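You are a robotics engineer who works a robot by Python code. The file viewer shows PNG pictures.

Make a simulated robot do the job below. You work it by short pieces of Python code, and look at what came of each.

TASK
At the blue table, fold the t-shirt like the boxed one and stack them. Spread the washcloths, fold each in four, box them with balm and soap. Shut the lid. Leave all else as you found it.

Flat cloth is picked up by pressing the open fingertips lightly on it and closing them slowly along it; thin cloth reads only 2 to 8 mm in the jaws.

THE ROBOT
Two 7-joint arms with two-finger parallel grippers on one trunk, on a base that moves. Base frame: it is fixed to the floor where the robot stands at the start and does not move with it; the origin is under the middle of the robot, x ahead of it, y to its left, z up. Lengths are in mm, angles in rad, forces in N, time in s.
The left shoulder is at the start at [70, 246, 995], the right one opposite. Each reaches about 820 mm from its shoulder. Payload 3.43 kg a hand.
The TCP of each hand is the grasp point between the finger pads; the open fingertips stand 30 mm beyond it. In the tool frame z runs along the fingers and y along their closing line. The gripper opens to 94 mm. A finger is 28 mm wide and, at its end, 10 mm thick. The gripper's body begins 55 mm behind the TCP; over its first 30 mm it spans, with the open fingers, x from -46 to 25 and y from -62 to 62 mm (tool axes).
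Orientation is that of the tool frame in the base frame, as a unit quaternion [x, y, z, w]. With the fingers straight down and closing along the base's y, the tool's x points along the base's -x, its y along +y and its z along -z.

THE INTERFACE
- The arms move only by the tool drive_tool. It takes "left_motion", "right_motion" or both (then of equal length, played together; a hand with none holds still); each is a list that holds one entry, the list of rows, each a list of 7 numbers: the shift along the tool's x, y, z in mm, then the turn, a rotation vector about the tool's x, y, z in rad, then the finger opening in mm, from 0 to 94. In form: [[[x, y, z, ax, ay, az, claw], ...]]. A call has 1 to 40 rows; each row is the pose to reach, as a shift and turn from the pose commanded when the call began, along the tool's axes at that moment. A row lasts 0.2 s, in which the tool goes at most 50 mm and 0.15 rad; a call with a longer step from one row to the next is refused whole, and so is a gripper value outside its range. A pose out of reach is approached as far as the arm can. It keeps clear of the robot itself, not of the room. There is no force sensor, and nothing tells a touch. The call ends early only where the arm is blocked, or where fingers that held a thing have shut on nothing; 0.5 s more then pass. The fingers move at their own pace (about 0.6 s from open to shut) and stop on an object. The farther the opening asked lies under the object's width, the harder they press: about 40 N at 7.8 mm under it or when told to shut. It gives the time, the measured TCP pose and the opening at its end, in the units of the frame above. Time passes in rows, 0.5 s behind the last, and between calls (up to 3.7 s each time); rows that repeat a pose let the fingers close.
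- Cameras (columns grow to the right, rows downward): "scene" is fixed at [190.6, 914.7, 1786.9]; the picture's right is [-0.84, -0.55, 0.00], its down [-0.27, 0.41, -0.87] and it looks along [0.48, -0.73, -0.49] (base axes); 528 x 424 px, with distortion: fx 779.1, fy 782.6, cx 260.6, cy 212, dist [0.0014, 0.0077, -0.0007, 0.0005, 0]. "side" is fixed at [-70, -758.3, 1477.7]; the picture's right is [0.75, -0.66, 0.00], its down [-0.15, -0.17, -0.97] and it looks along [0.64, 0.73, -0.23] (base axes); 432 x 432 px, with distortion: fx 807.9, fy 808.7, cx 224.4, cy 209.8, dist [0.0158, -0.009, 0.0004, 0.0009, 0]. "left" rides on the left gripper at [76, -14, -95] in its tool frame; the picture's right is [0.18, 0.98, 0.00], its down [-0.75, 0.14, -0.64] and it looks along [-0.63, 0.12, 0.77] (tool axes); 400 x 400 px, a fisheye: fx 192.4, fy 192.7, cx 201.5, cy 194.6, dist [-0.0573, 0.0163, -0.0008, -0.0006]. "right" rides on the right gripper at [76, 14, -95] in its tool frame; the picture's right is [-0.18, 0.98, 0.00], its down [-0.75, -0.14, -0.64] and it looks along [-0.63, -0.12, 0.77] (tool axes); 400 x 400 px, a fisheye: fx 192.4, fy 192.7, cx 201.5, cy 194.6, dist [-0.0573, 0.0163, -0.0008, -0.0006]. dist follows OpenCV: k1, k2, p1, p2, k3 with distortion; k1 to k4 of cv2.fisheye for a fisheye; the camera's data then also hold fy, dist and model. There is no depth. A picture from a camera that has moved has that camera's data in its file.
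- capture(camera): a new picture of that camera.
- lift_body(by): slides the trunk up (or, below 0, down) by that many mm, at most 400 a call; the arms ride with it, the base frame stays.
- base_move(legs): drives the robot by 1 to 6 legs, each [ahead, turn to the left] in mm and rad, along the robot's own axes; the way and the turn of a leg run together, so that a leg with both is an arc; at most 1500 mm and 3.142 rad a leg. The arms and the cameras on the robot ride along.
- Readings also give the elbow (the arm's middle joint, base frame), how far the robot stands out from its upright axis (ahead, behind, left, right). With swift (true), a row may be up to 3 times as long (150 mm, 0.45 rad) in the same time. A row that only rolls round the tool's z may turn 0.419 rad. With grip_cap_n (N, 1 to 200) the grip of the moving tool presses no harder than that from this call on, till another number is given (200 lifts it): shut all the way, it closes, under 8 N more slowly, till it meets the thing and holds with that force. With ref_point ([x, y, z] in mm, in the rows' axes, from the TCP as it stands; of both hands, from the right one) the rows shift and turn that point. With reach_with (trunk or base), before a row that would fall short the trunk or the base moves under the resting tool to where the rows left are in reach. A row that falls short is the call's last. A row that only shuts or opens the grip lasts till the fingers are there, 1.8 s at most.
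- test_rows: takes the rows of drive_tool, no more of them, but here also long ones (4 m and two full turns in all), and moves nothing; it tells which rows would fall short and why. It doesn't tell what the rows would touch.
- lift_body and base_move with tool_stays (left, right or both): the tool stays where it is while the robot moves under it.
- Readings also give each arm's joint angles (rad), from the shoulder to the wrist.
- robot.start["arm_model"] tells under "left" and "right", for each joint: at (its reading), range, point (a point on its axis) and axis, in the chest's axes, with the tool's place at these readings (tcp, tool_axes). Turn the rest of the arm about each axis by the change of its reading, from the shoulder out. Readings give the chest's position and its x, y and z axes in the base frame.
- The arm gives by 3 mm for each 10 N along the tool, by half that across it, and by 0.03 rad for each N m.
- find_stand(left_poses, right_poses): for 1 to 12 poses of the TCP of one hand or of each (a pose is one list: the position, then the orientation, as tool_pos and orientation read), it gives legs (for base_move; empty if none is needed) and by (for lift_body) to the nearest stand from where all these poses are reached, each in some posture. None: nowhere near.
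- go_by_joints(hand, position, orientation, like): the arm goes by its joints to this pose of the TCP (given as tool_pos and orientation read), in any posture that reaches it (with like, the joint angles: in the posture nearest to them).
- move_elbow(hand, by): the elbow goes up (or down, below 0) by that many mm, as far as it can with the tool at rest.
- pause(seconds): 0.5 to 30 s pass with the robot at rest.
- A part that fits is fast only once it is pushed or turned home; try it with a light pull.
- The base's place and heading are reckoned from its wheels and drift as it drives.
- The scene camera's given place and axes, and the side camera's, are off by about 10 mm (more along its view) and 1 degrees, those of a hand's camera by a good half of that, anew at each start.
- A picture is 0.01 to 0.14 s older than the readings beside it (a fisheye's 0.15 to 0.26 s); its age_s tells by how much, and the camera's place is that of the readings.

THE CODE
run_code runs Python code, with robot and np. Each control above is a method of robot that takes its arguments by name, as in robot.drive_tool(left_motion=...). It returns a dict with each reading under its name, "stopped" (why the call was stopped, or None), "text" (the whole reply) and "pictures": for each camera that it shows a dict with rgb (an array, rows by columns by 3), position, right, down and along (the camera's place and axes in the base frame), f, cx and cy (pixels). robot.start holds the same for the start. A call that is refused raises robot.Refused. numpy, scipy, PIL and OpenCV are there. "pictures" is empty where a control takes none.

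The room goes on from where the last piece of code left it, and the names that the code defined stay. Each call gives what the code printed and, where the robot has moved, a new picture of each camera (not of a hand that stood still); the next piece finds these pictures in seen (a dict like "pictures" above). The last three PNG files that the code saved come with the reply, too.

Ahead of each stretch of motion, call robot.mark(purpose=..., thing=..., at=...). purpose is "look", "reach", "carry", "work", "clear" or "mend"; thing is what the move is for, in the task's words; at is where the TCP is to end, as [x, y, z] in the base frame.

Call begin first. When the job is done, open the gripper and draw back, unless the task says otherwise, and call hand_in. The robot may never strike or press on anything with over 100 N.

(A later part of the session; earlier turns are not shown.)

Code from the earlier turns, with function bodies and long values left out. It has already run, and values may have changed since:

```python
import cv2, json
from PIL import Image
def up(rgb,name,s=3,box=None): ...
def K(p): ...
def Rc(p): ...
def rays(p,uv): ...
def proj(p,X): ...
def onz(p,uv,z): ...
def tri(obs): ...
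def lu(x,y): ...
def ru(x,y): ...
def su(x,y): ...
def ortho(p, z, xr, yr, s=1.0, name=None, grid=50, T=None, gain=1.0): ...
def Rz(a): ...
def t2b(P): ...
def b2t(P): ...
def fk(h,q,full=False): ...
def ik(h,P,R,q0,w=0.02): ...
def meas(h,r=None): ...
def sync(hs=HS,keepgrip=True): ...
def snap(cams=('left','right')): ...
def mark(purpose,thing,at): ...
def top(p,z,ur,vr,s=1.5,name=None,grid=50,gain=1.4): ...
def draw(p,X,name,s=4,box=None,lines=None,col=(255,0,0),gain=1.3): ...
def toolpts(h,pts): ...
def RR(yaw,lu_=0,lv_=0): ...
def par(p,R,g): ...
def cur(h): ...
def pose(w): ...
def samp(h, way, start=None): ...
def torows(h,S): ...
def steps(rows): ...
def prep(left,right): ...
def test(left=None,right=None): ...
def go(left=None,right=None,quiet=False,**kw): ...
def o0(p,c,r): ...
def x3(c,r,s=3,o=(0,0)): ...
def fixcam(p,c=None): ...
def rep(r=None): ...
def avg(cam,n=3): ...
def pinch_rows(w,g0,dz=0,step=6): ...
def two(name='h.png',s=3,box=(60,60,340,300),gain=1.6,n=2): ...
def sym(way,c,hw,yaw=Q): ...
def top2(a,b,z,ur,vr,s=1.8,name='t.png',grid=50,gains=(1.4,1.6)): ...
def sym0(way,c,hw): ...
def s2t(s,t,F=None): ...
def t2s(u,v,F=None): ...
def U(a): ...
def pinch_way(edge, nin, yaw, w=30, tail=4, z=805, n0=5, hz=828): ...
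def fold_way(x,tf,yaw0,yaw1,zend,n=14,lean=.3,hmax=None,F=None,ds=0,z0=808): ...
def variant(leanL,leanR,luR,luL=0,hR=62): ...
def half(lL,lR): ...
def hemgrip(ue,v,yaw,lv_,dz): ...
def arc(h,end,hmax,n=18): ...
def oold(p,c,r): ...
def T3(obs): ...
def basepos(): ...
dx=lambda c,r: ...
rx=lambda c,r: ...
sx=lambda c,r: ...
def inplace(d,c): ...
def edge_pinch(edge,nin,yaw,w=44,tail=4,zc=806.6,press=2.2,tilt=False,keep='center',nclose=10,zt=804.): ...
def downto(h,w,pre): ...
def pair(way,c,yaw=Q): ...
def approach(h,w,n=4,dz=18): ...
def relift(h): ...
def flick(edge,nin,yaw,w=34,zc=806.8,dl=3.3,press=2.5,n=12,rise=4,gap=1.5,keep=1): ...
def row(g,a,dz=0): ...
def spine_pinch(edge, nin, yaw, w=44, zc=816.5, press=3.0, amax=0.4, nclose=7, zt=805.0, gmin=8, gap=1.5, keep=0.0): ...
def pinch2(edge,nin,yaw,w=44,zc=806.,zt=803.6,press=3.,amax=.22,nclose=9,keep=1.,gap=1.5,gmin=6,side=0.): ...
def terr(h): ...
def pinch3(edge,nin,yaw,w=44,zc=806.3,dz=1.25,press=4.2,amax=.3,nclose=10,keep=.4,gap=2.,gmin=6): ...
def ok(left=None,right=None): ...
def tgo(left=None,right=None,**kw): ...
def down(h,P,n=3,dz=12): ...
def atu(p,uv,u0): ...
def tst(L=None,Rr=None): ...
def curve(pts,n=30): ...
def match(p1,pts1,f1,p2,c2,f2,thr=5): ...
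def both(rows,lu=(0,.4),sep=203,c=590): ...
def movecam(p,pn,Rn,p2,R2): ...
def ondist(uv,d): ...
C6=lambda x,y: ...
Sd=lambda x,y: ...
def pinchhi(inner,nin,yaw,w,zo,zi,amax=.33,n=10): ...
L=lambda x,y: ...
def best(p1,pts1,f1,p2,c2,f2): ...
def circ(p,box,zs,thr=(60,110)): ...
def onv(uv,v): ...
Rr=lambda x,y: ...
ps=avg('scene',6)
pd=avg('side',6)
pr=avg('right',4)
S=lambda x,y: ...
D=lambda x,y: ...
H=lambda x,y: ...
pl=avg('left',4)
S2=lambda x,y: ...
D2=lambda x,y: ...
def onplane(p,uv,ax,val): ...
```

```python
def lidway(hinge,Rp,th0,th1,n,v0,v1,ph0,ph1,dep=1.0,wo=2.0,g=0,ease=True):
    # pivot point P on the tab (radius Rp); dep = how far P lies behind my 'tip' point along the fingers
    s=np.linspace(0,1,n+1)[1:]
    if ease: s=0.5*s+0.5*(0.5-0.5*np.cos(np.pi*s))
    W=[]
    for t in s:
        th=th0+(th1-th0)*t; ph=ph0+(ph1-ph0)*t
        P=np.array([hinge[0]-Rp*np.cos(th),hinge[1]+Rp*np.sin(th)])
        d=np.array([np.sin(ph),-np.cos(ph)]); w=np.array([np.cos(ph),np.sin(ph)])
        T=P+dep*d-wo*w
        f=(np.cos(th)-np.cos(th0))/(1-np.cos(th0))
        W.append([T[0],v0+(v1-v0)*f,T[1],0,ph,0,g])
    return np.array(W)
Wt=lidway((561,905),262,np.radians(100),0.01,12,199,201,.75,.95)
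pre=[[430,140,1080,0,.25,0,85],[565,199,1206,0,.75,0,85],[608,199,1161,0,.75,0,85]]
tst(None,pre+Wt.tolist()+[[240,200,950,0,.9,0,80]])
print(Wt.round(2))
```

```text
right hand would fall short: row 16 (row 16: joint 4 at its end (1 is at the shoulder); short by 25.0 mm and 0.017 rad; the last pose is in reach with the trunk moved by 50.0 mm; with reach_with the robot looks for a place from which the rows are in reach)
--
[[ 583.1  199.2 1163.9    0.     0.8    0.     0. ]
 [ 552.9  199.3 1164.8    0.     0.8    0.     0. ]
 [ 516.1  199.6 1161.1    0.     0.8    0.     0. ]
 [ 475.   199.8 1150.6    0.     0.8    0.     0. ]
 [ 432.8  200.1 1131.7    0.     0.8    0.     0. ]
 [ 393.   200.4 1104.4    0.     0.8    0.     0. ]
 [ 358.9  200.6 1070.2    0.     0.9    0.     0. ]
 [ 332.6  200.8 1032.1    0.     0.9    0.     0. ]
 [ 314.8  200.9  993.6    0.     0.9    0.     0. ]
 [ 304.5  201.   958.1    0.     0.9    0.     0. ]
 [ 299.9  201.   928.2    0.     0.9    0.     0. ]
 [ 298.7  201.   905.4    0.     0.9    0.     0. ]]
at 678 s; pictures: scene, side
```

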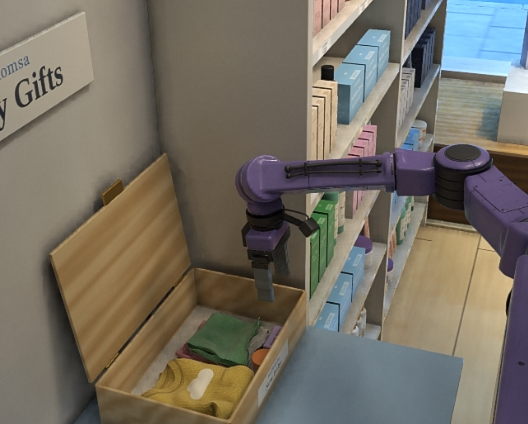

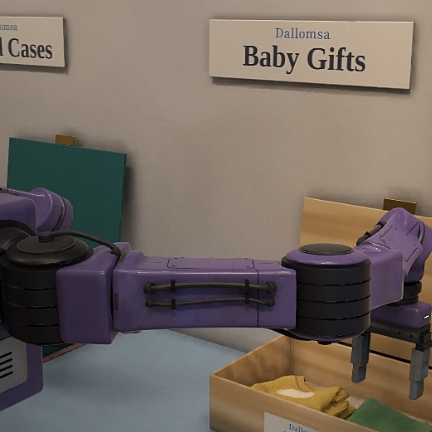

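```python
mark('reach','lid',[570,199,1200])
r=tgo(right=[(6,[430,145,1085,0,.3,0,82]),(7,[566,199,1200,0,.75,0,82])])
ps=avg('scene',6); pd=avg('side',6); pr=avg('right',6)
draw(ps,None,'a.png',6,(70,110,230,250),gain=1.5)
draw(pd,None,'b.png',6,(300,120,432,250),gain=1.5)
draw(pr,None,'c.png',4,(70,60,330,300),gain=1.6)
```

```text
t 680.7 stopped None base [203.7, 203.0, 0.232] chest z 1196.5
  left tip [255.1 704.5 922.8] err [ 0.1 -0.5  0.8] rerr 0.003 g 30.3 q [1.66, 0.91, 1.3, 2.0, -1.12, -1.64, 1.26]
  right tip [ 565.8  199.2 1199.9] err [-0.2  0.3 -0.1] rerr 0.004 g 82.0 q [1.82, 0.73, 1.66, 1.09, -1.42, -1.4, 0.81]
at 681 s; pictures: scene, right, side, a.png, b.png, c.png
```

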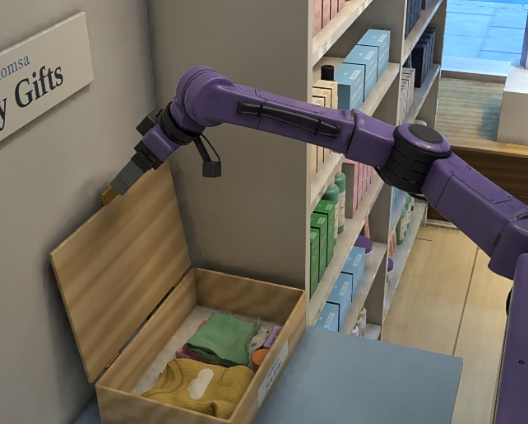

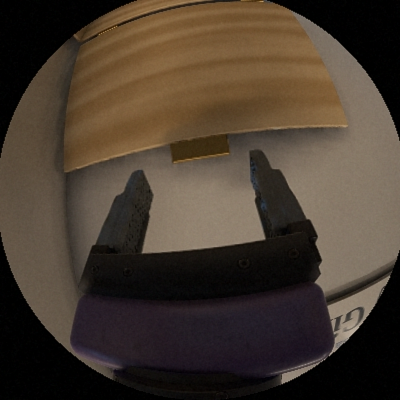

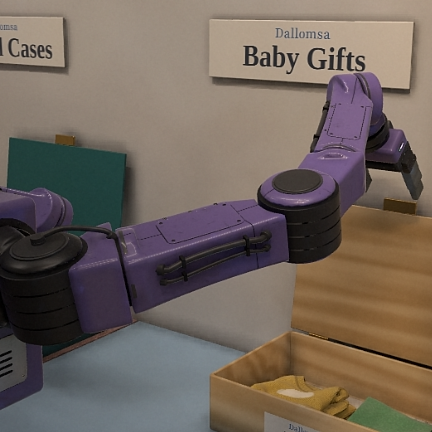

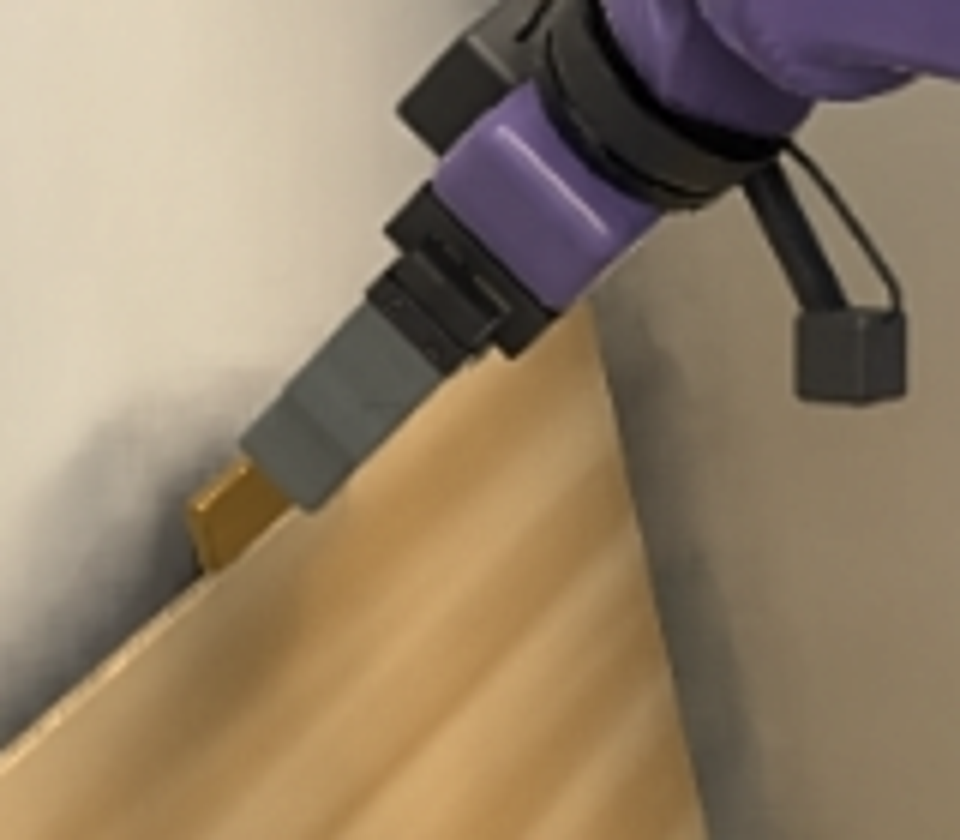

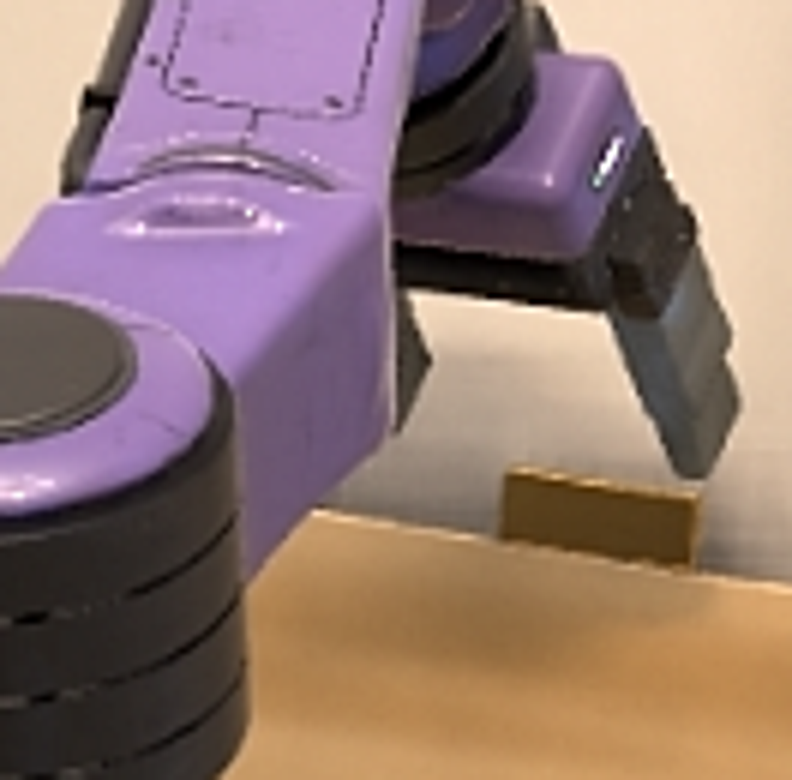

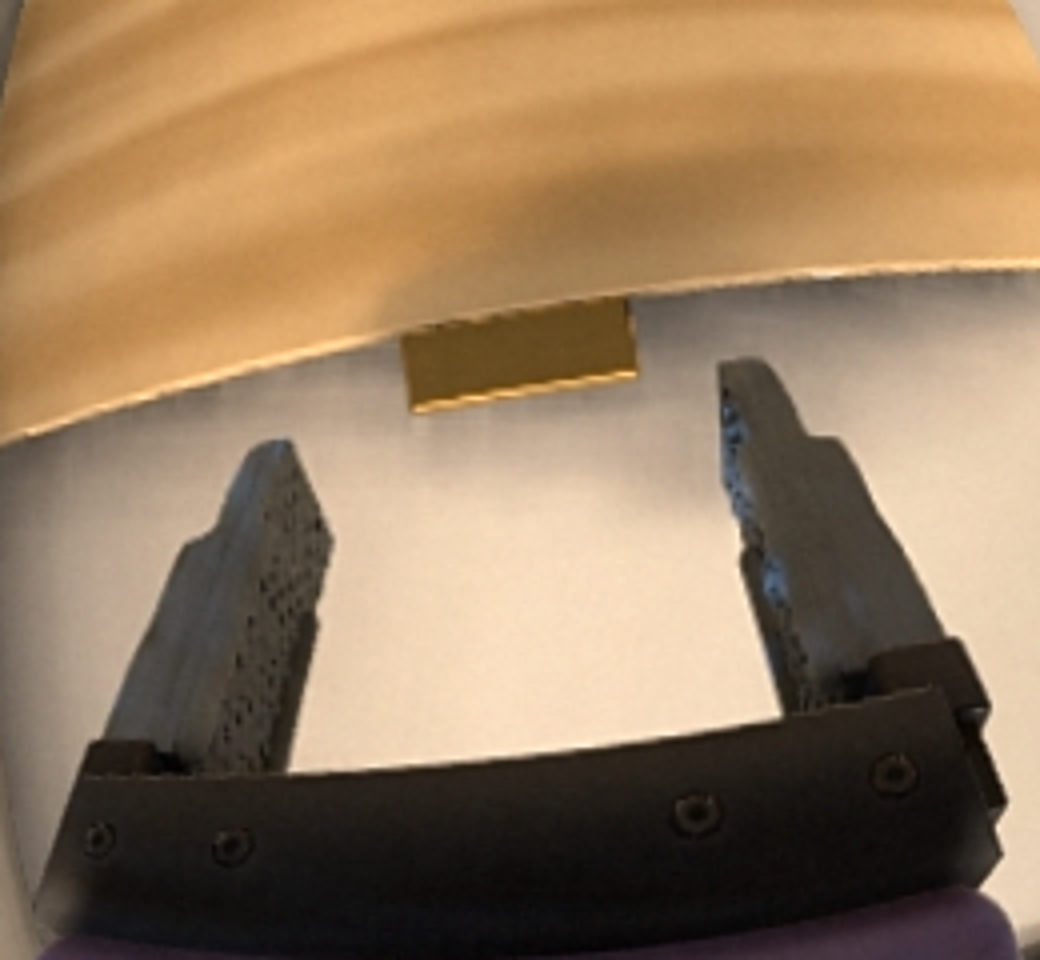

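```python
S=lambda x,y:[(x+.5)/6-.5+70,(y+.5)/6-.5+110]
D=lambda x,y:[(x+.5)/6-.5+300,(y+.5)/6-.5+120]
H=lambda x,y:[(x+.5)/4-.5+70,(y+.5)/4-.5+60]
print('tab TL s+h',T3([(ps,S(197,508)),(pr,H(637,373))]))
print('tab TL d+h',T3([(pd,D(507,470)),(pr,H(637,373))]))
print('tab TR d+h',T3([(pd,D(698,496)),(pr,H(413,411))]))
print('tab BL d+h',T3([(pd,D(500,539)),(pr,H(629,296))]))
print('tab BR d+h',T3([(pd,D(693,567)),(pr,H(402,335))]))
print('tab TL all',T3([(ps,S(197,508)),(pd,D(507,470)),(pr,H(637,373))]))
# model fingertip corners
P0,R0=pose([565.8,199.2,1199.9,0,.75,0,82])
X=[]
for zz in (25,30):
  for y in (-51,-41,41,51):
    for x in (-14,14):
        X.append(P0+R0@np.array([x,y,zz]))
X=np.array(X)
def dr(p,name,s,box):
    draw(p,X[:8],name,s,box,gain=1.5)
    im=np.array(Image.open(name)); uv=(proj(p,X[8:])-np.array(box[:2])+.5)*s-.5
    for q in uv: cv2.circle(im,tuple(int(round(a)) for a in q),3,(0,255,255),-1)
    Image.fromarray(im).save(name)
dr(ps,'a.png',12,(90,160,150,220)); dr(pd,'b.png',12,(360,160,432,225)); dr(pr,'c.png',5,(100,120,300,230))
```

```text
tab TL s+h (array([ 607.1,  229.3, 1172.1]), [1.1, 1.1])
tab TL d+h (array([ 622.8,  229.8, 1167.9]), [0.1, 0.1])
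tab TR d+h (array([ 617. ,  168.2, 1169.7]), [0.1, 0.1])
tab BL d+h (array([ 621.6,  231.2, 1146.2]), [1.2, 1.2])
tab BR d+h (array([ 614.2,  167.6, 1148.7]), [0.8, 0.8])
tab TL all (array([ 610.2,  226.8, 1170.7]), [2.0, 2.5, 2.7])
at 681 s; pictures: a.png, b.png, c.png
```

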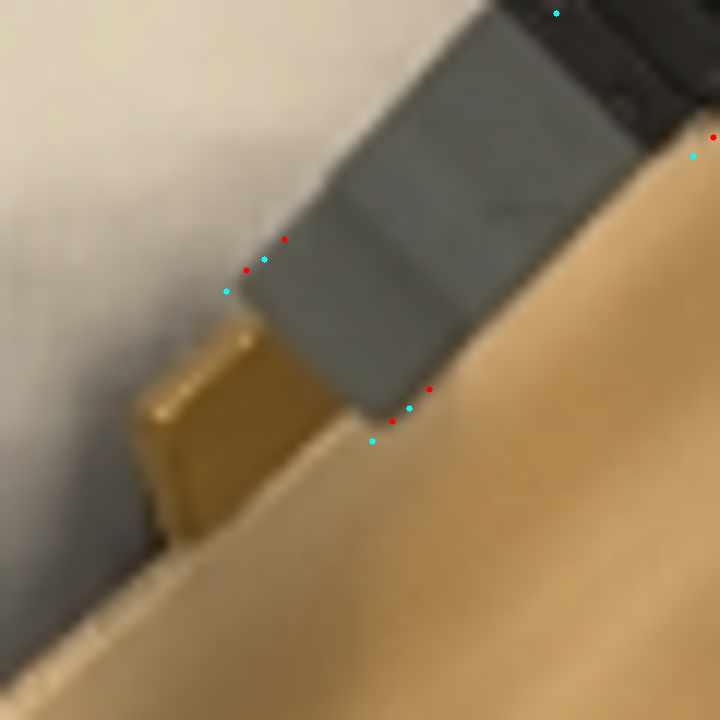

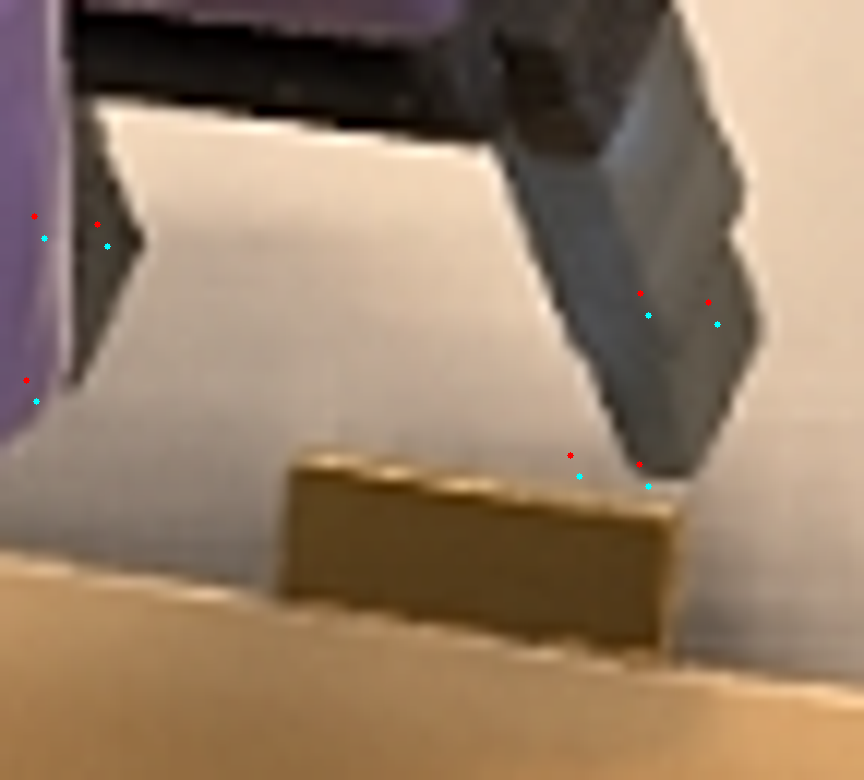

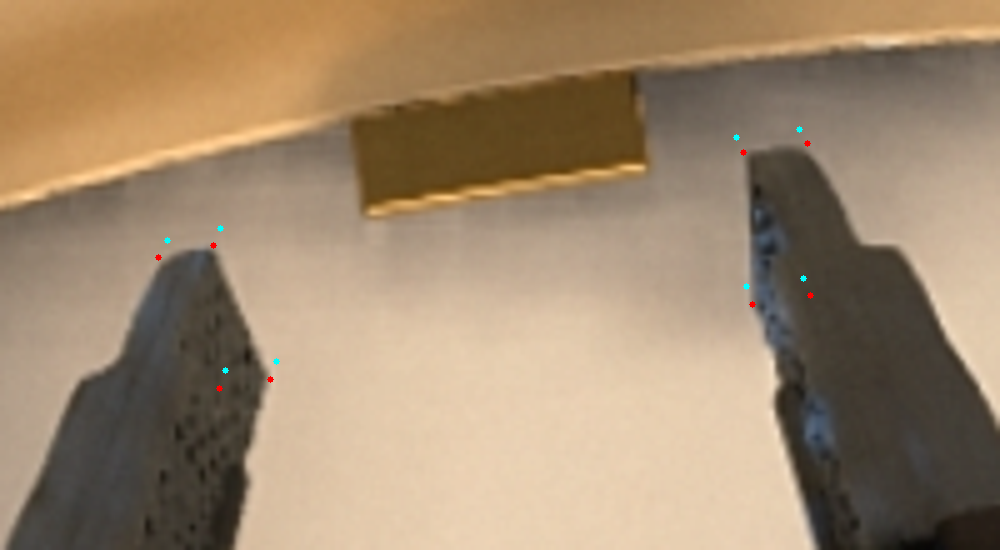

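```python
print([onplane(pr,H(*q),0,608.5).round(1) for q in [(637,373),(413,411)]],[onplane(pr,H(*q),0,603.5).round(1) for q in [(629,296),(402,335)]])
mark('reach','lid',[608.7,199.7,1160.4])
r=tgo(right=[(3,[598,199.7,1173,0,.67,0,76]),(3,[608.7,199.7,1160.4,0,.65,0,70])])
ps=avg('scene',6); pd=avg('side',6); pr=avg('right',6)
draw(ps,None,'a.png',10,(75,160,155,240),gain=1.5)
draw(pd,None,'b.png',10,(360,165,432,240),gain=1.5)
draw(pr,None,'c.png',5,(100,110,300,260),gain=1.8)
```

```text
[array([ 608.5,  229. , 1172.7]), array([ 608.5,  170.3, 1172.6])] [array([ 603.5,  230.5, 1153.2]), array([ 603.5,  170.5, 1152.7])]
t 682.4 stopped None base [203.7, 203.0, 0.232] chest z 1196.5
  left tip [254.6 704.5 923.1] err [-0.5 -0.5  1.1] rerr 0.004 g 30.3 q [1.66, 0.91, 1.3, 2.0, -1.12, -1.64, 1.26]
  right tip [ 607.9  200.2 1161. ] err [-0.8  0.5  0.6] rerr 0.005 g 71.1 q [1.77, 0.44, 1.65, 0.57, -1.32, -1.38, 0.56]
at 682 s; pictures: scene, right, side, a.png, b.png, c.png
```

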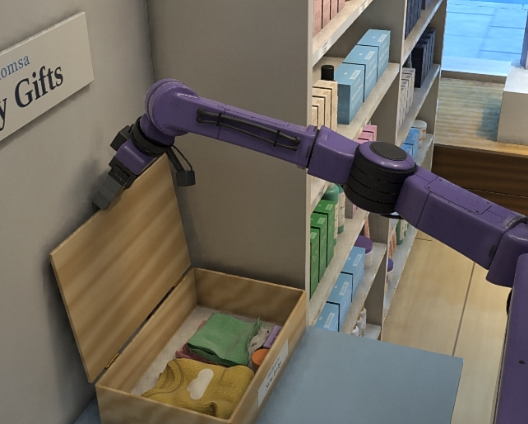

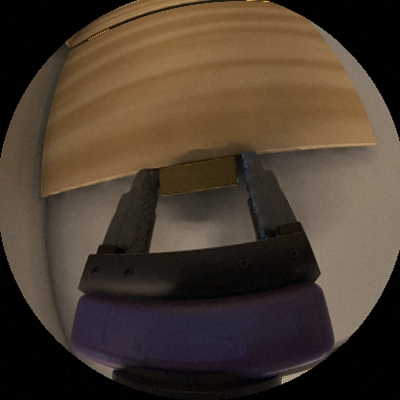

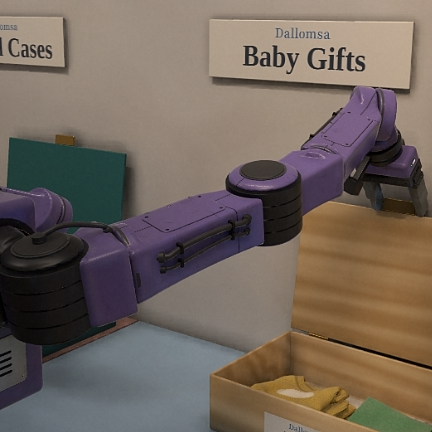

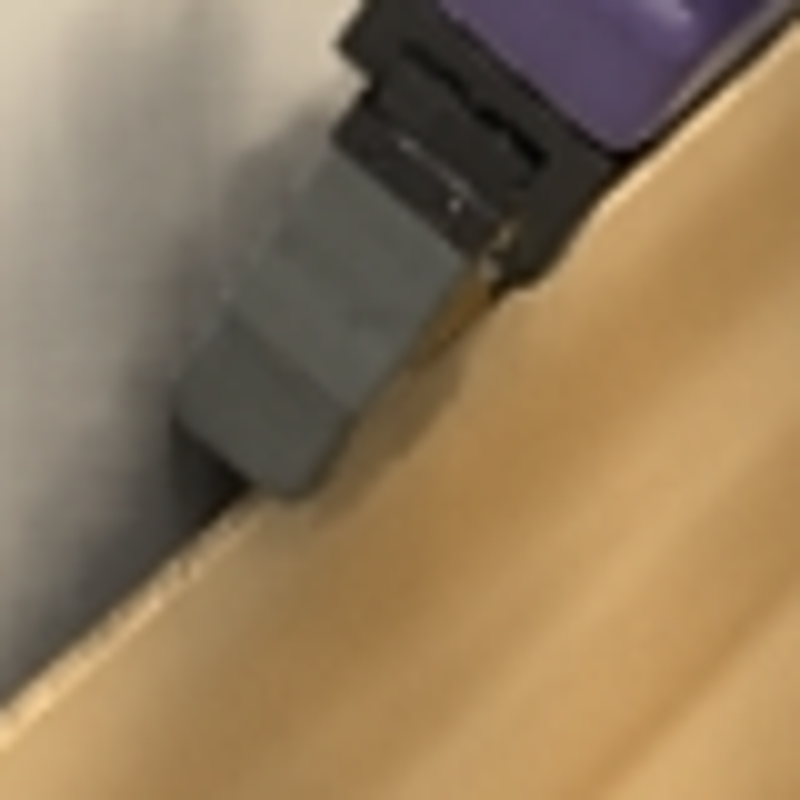

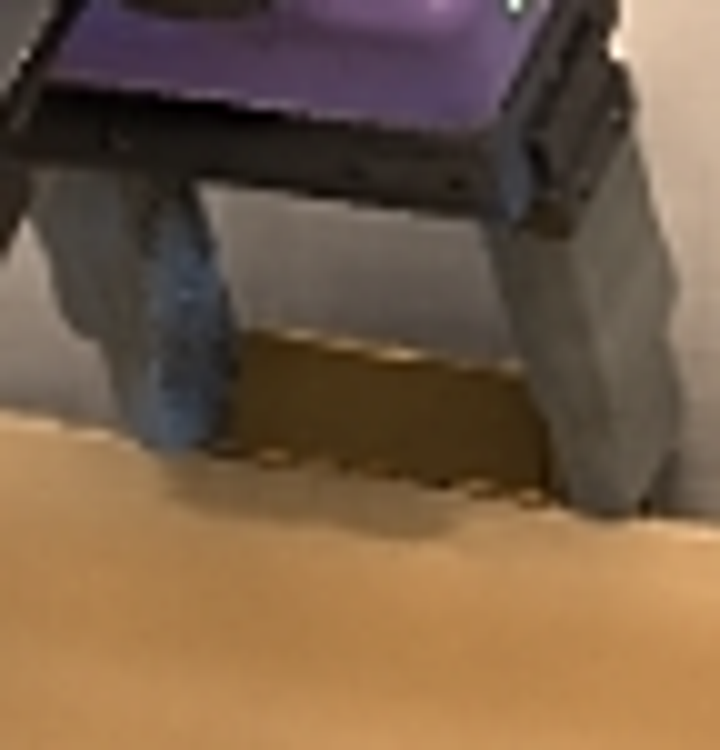

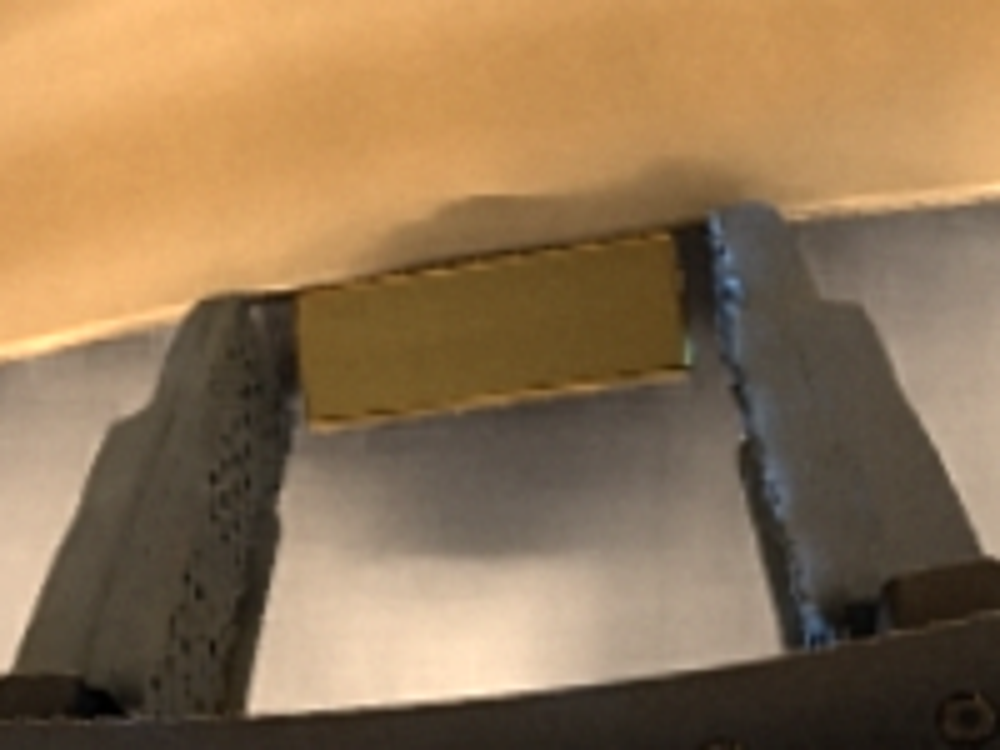

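```python
r=tgo(right=[(1,[608.7,199.7,1160.4,0,.65,0,45]),(3,[608.7,199.7,1160.4,0,.65,0,45])],grip_cap_n=10)
pr=avg('right',4)
draw(pr,None,'c.png',5,(100,110,300,260),gain=1.8)
```

```text
t 684.2 stopped None base [203.7, 203.0, 0.232] chest z 1196.5
  left tip [254.9 704.8 922.8] err [-0.1 -0.3  0.8] rerr 0.003 g 30.3 q [1.66, 0.91, 1.3, 2.0, -1.12, -1.64, 1.26]
  right tip [ 608.2  200.3 1161. ] err [-0.4  0.7  0.6] rerr 0.005 g 59.8 q [1.77, 0.44, 1.65, 0.58, -1.32, -1.39, 0.56]
at 684 s; pictures: scene, right, side, c.png
```

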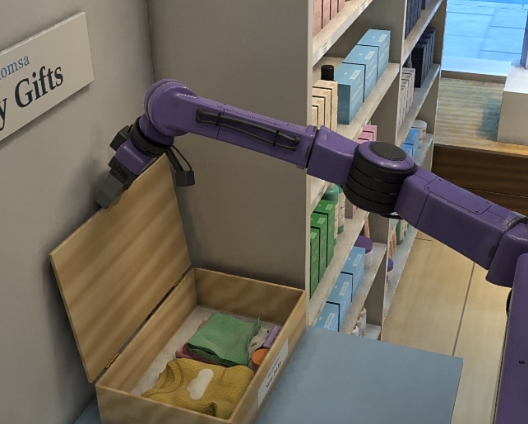

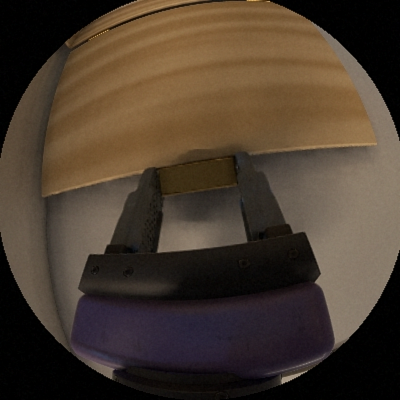

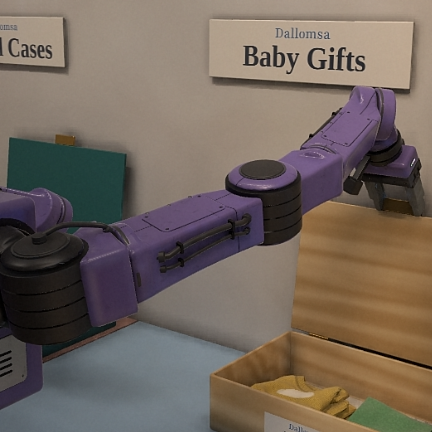

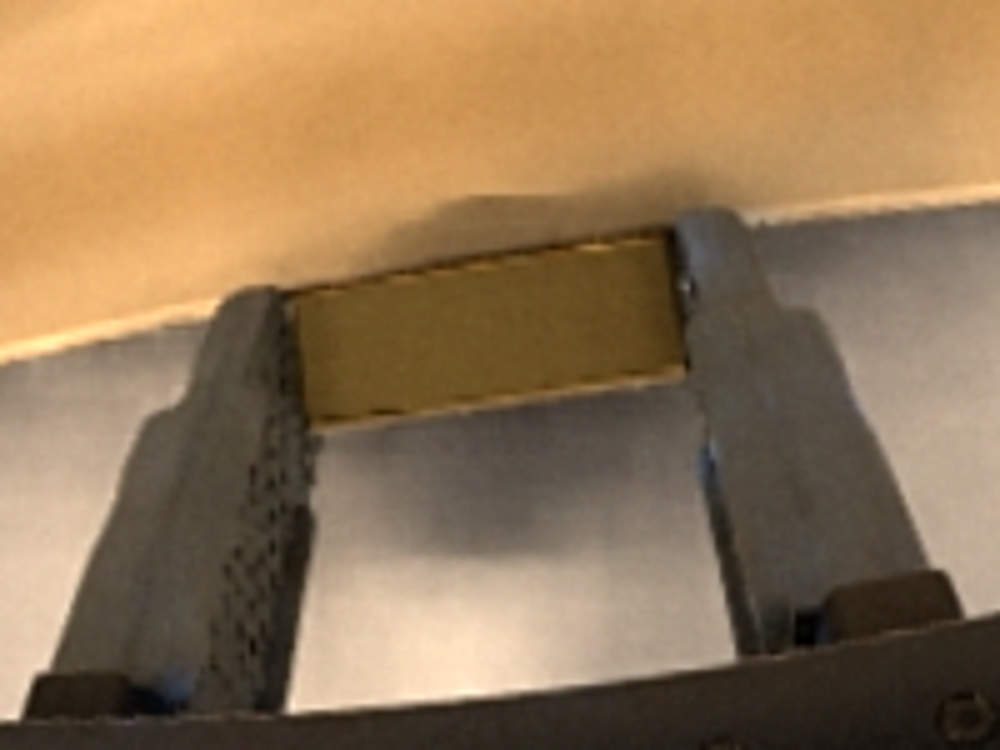

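```python
HG=np.array([562,905.5]); TH0=np.radians(100.5)
def lidpose(th,dR=0,g=45):
    f=1-th/TH0
    Rp=np.interp(f,[0,.5,1],[262.4,259.5,258.5])+dR; ph=.65+.25*f
    P=HG+Rp*np.array([-np.cos(th),np.sin(th)])
    d=np.array([np.sin(ph),-np.cos(ph)]); w=np.array([np.cos(ph),np.sin(ph)])
    T=P+1.7*d-2.9*w
    return [T[0],199.9+1.5*(610-P[0])/306,T[1],0,ph,0,g]
print(np.round(lidpose(TH0),1),np.round(lidpose(0.01),1))
s=np.linspace(0,1,13)[1:]; s=.4*s+.6*(.5-.5*np.cos(np.pi*s))
W=np.array([lidpose(TH0+(np.radians(48)-TH0)*t) for t in s])
mark('work','lid',lidpose(0.01)[:3])
r=tgo(right=W)
ps=avg('scene',4); pd=avg('side',4); pr=avg('right',4)
draw(ps,None,'a.png',4,(70,170,330,424),gain=1.5)
draw(pd,None,'b.png',4,(200,200,432,432),gain=1.5)
draw(pr,None,'c.png',5,(100,110,300,260),gain=1.8)
```

```text
[ 608.5  199.9 1160.4    0.     0.6    0.    45. ] [303.  201.4 904.8   0.    0.9   0.   45. ]
t 687.1 stopped None base [203.7, 203.0, 0.232] chest z 1195.6
  left tip [255.4 705.4 922.5] err [0.4 0.3 0.5] rerr 0.003 g 30.3 q [1.66, 0.91, 1.3, 2.0, -1.11, -1.64, 1.26]
  right tip [ 387.2  203.1 1094.4] err [-0.4  2.2 -0.7] rerr 0.005 g 59.8 q [1.71, 1.36, 1.58, 2.1, -1.67, -1.33, 1.23]
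at 687 s; pictures: scene, right, side, a.png, b.png, c.png
```

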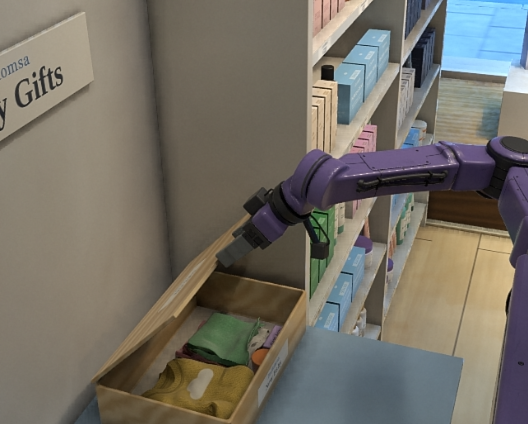

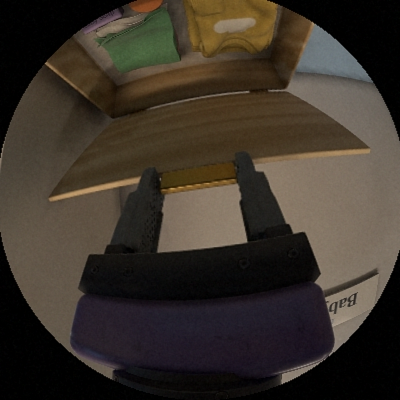

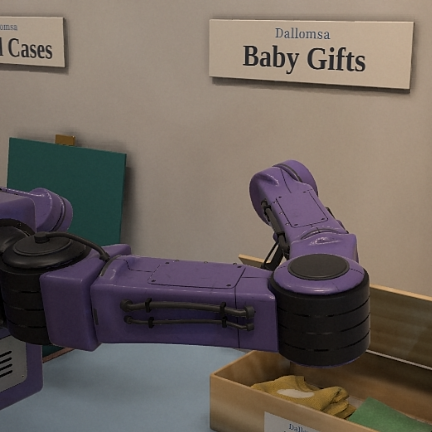

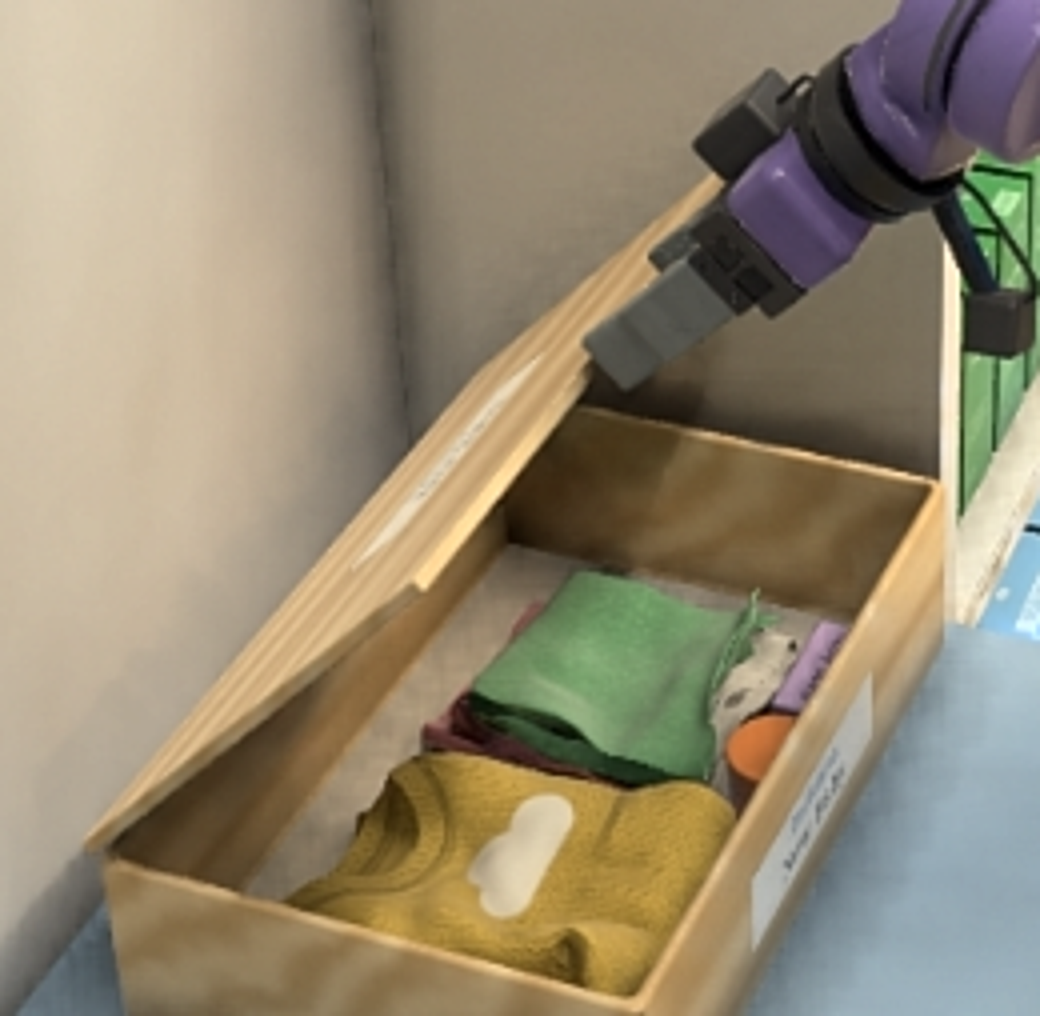

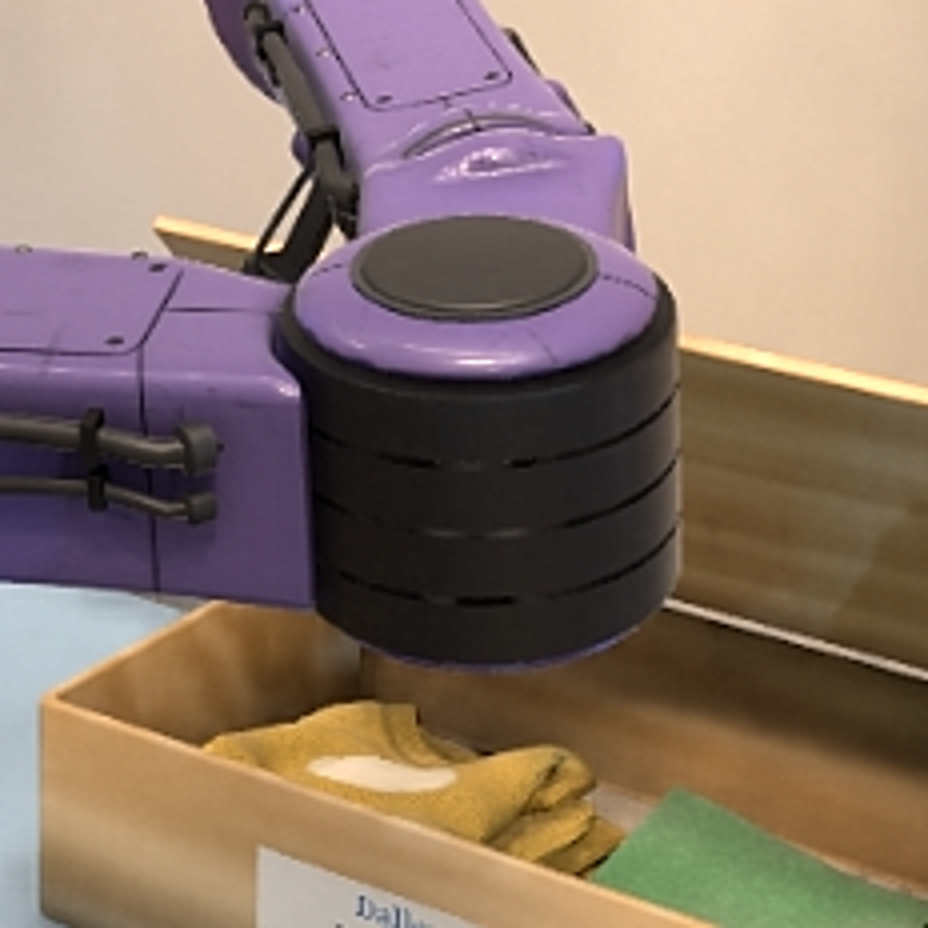

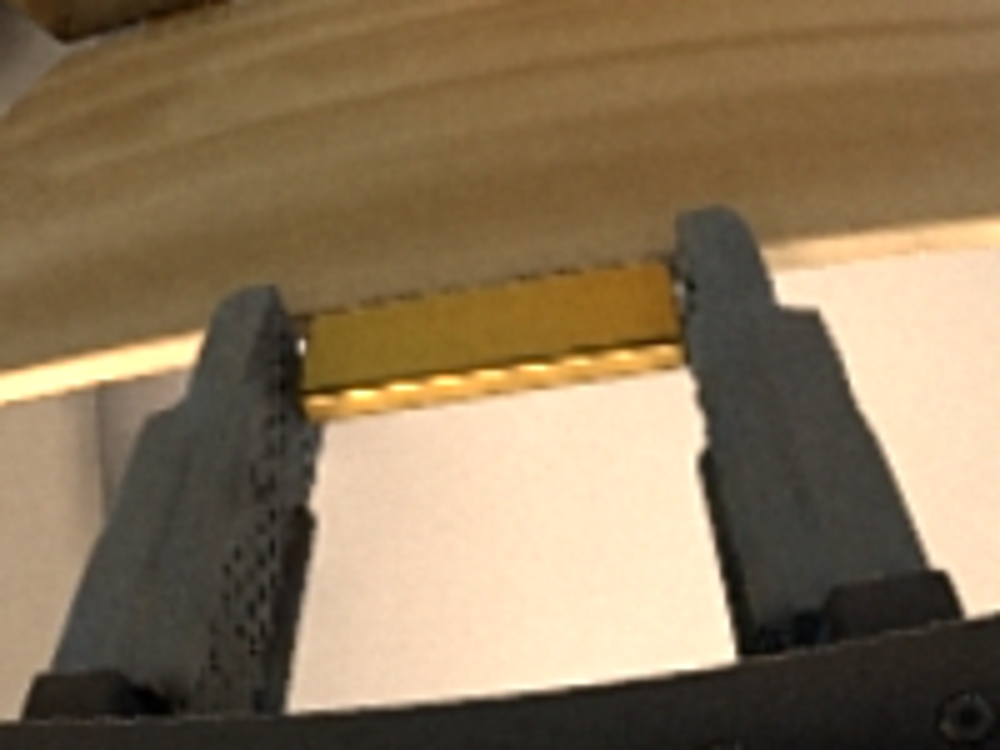

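```python
s=np.linspace(0,1,15)[1:]; s=.12*s+.88*(.5-.5*np.cos(np.pi*s**.85))
W=np.array([lidpose(np.radians(48)+(0.002-np.radians(48))*t) for t in s])
W[:,1]+=2+1.0*s
print(W.round(1))
r=tgo(right=W)
ps=avg('scene',4); pd=avg('side',4); pr=avg('right',4)
draw(ps,None,'a.png',4,(70,220,370,424),gain=1.5)
draw(pd,None,'b.png',4,(200,250,432,432),gain=1.5)
draw(pr,None,'c.png',2.4,None,gain=1.6)
```

```text
[[ 382.3  203.  1090.2    0.     0.8    0.    45. ]
 [ 373.   203.2 1080.7    0.     0.8    0.    45. ]
 [ 361.5  203.3 1067.6    0.     0.8    0.    45. ]
 [ 349.3  203.4 1051.5    0.     0.8    0.    45. ]
 [ 337.6  203.6 1033.     0.     0.8    0.    45. ]
 [ 327.3  203.8 1013.1    0.     0.8    0.    45. ]
 [ 318.8  203.9  992.7    0.     0.8    0.    45. ]
 [ 312.4  204.   972.7    0.     0.9    0.    45. ]
 [ 308.   204.1  954.     0.     0.9    0.    45. ]
 [ 305.2  204.2  937.6    0.     0.9    0.    45. ]
 [ 303.8  204.3  923.9    0.     0.9    0.    45. ]
 [ 303.2  204.4  913.4    0.     0.9    0.    45. ]
 [ 303.   204.4  906.3    0.     0.9    0.    45. ]
 [ 303.   204.4  902.7    0.     0.9    0.    45. ]]
t 690.2 stopped None base [203.7, 203.0, 0.232] chest z 1195.6
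  left tip [255.1 704.7 922.7] err [ 0.1 -0.3  0.7] rerr 0.003 g 30.3 q [1.66, 0.91, 1.3, 2.0, -1.11, -1.64, 1.26]
  right tip [301.9 204.  903.3] err [-1.1 -0.1  0.7] rerr 0.010 g 60.0 q [1.4, 1.52, 1.18, 2.33, -2.74, -0.96, 1.74]
at 690 s; pictures: scene, right, side, a.png, b.png, c.png
```

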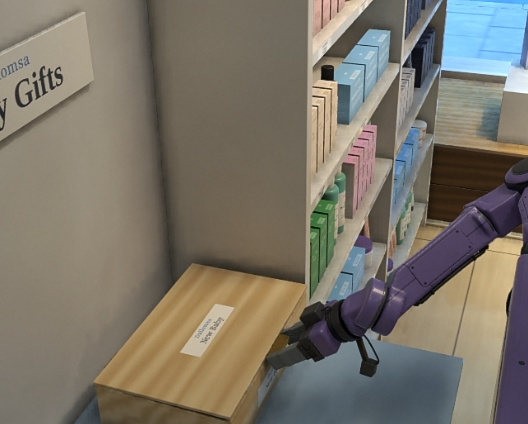

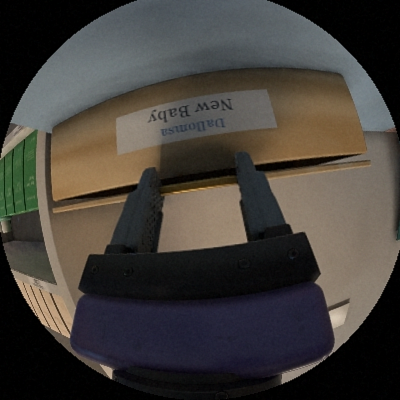

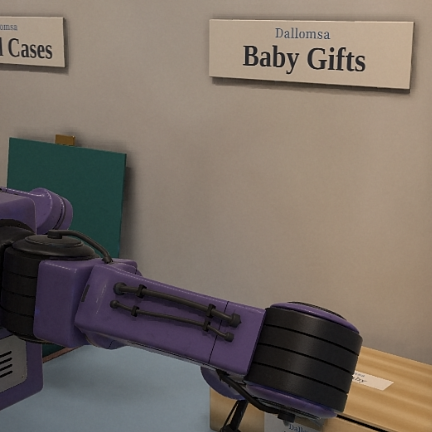

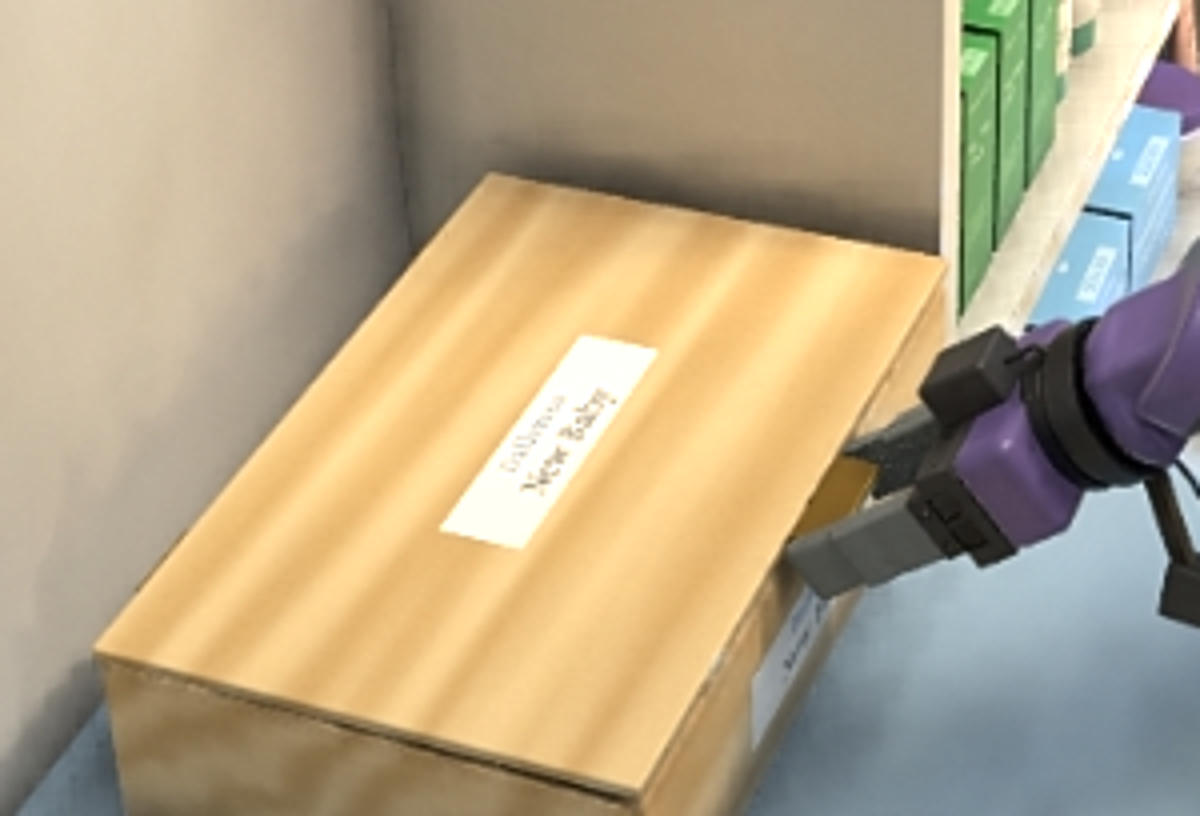

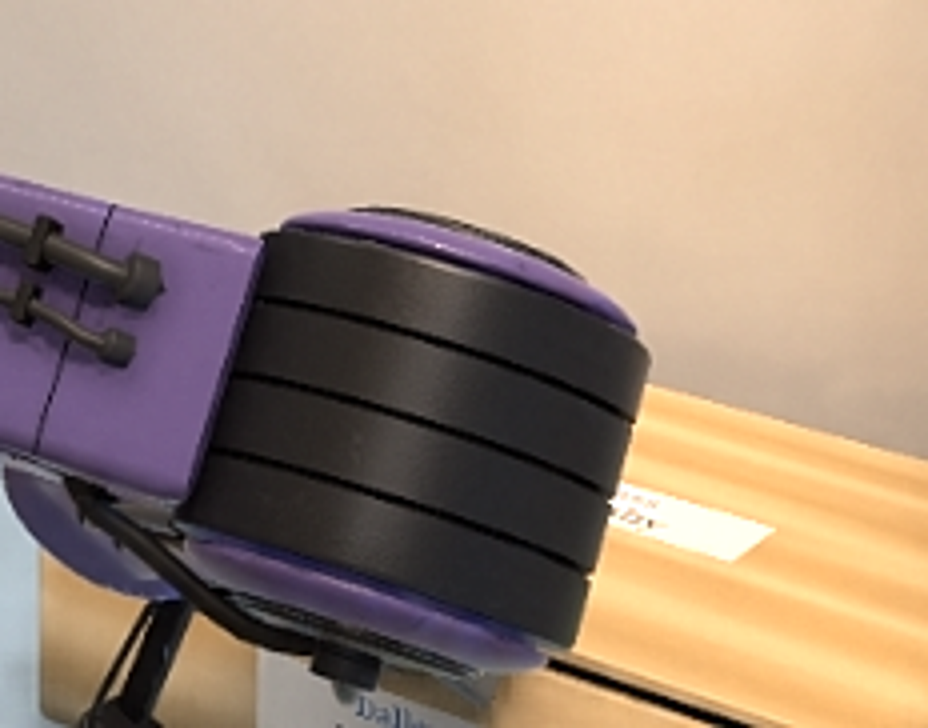

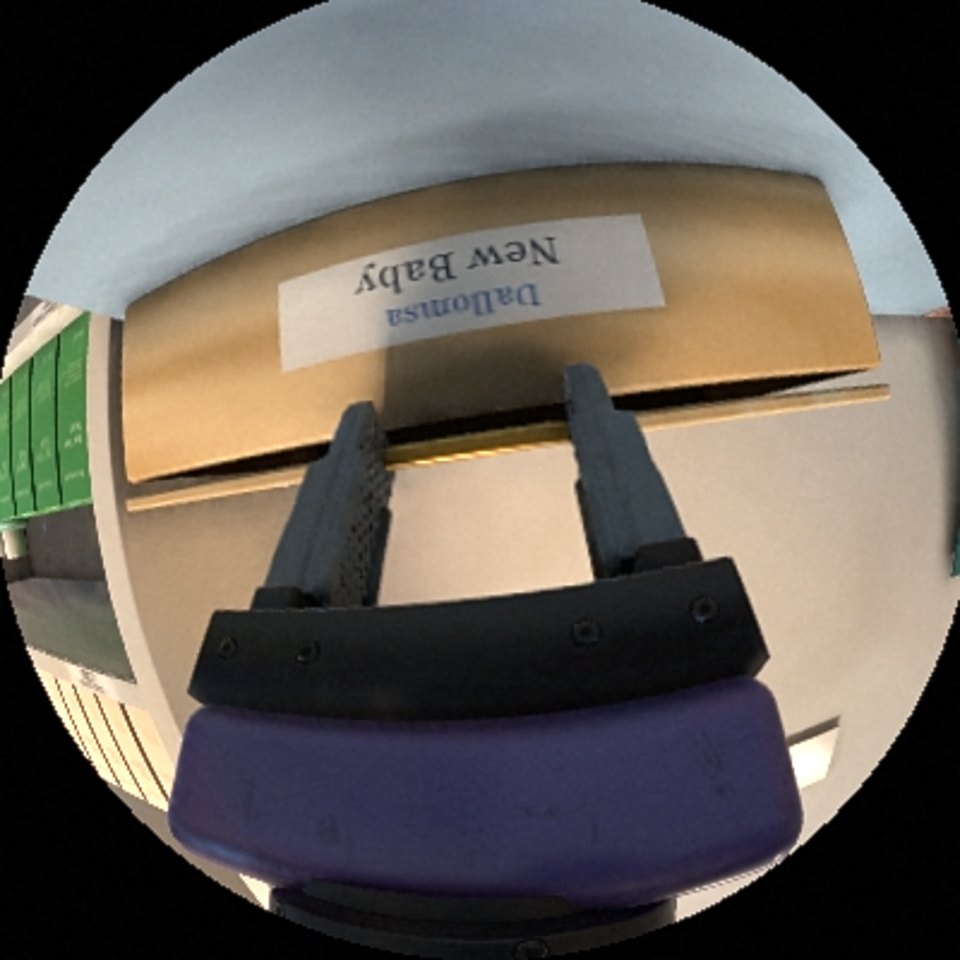

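```python
r=tgo(right=[(3,[302,204.2,895.6,0,.85,0,45])])
pr=avg('right',4)
draw(pr,None,'c.png',2.4,None,gain=1.6)
```

```text
t 691.1 stopped None base [203.7, 203.0, 0.232] chest z 1195.6
  left tip [254.9 704.9 922.8] err [-0.1 -0.2  0.8] rerr 0.003 g 30.3 q [1.66, 0.91, 1.3, 2.0, -1.11, -1.64, 1.26]
  right tip [301.5 204.1 897.1] err [-0.6  0.   1.4] rerr 0.005 g 60.0 q [1.4, 1.52, 1.18, 2.31, -2.67, -0.95, 1.7]
at 691 s; pictures: scene, right, side, c.png
```

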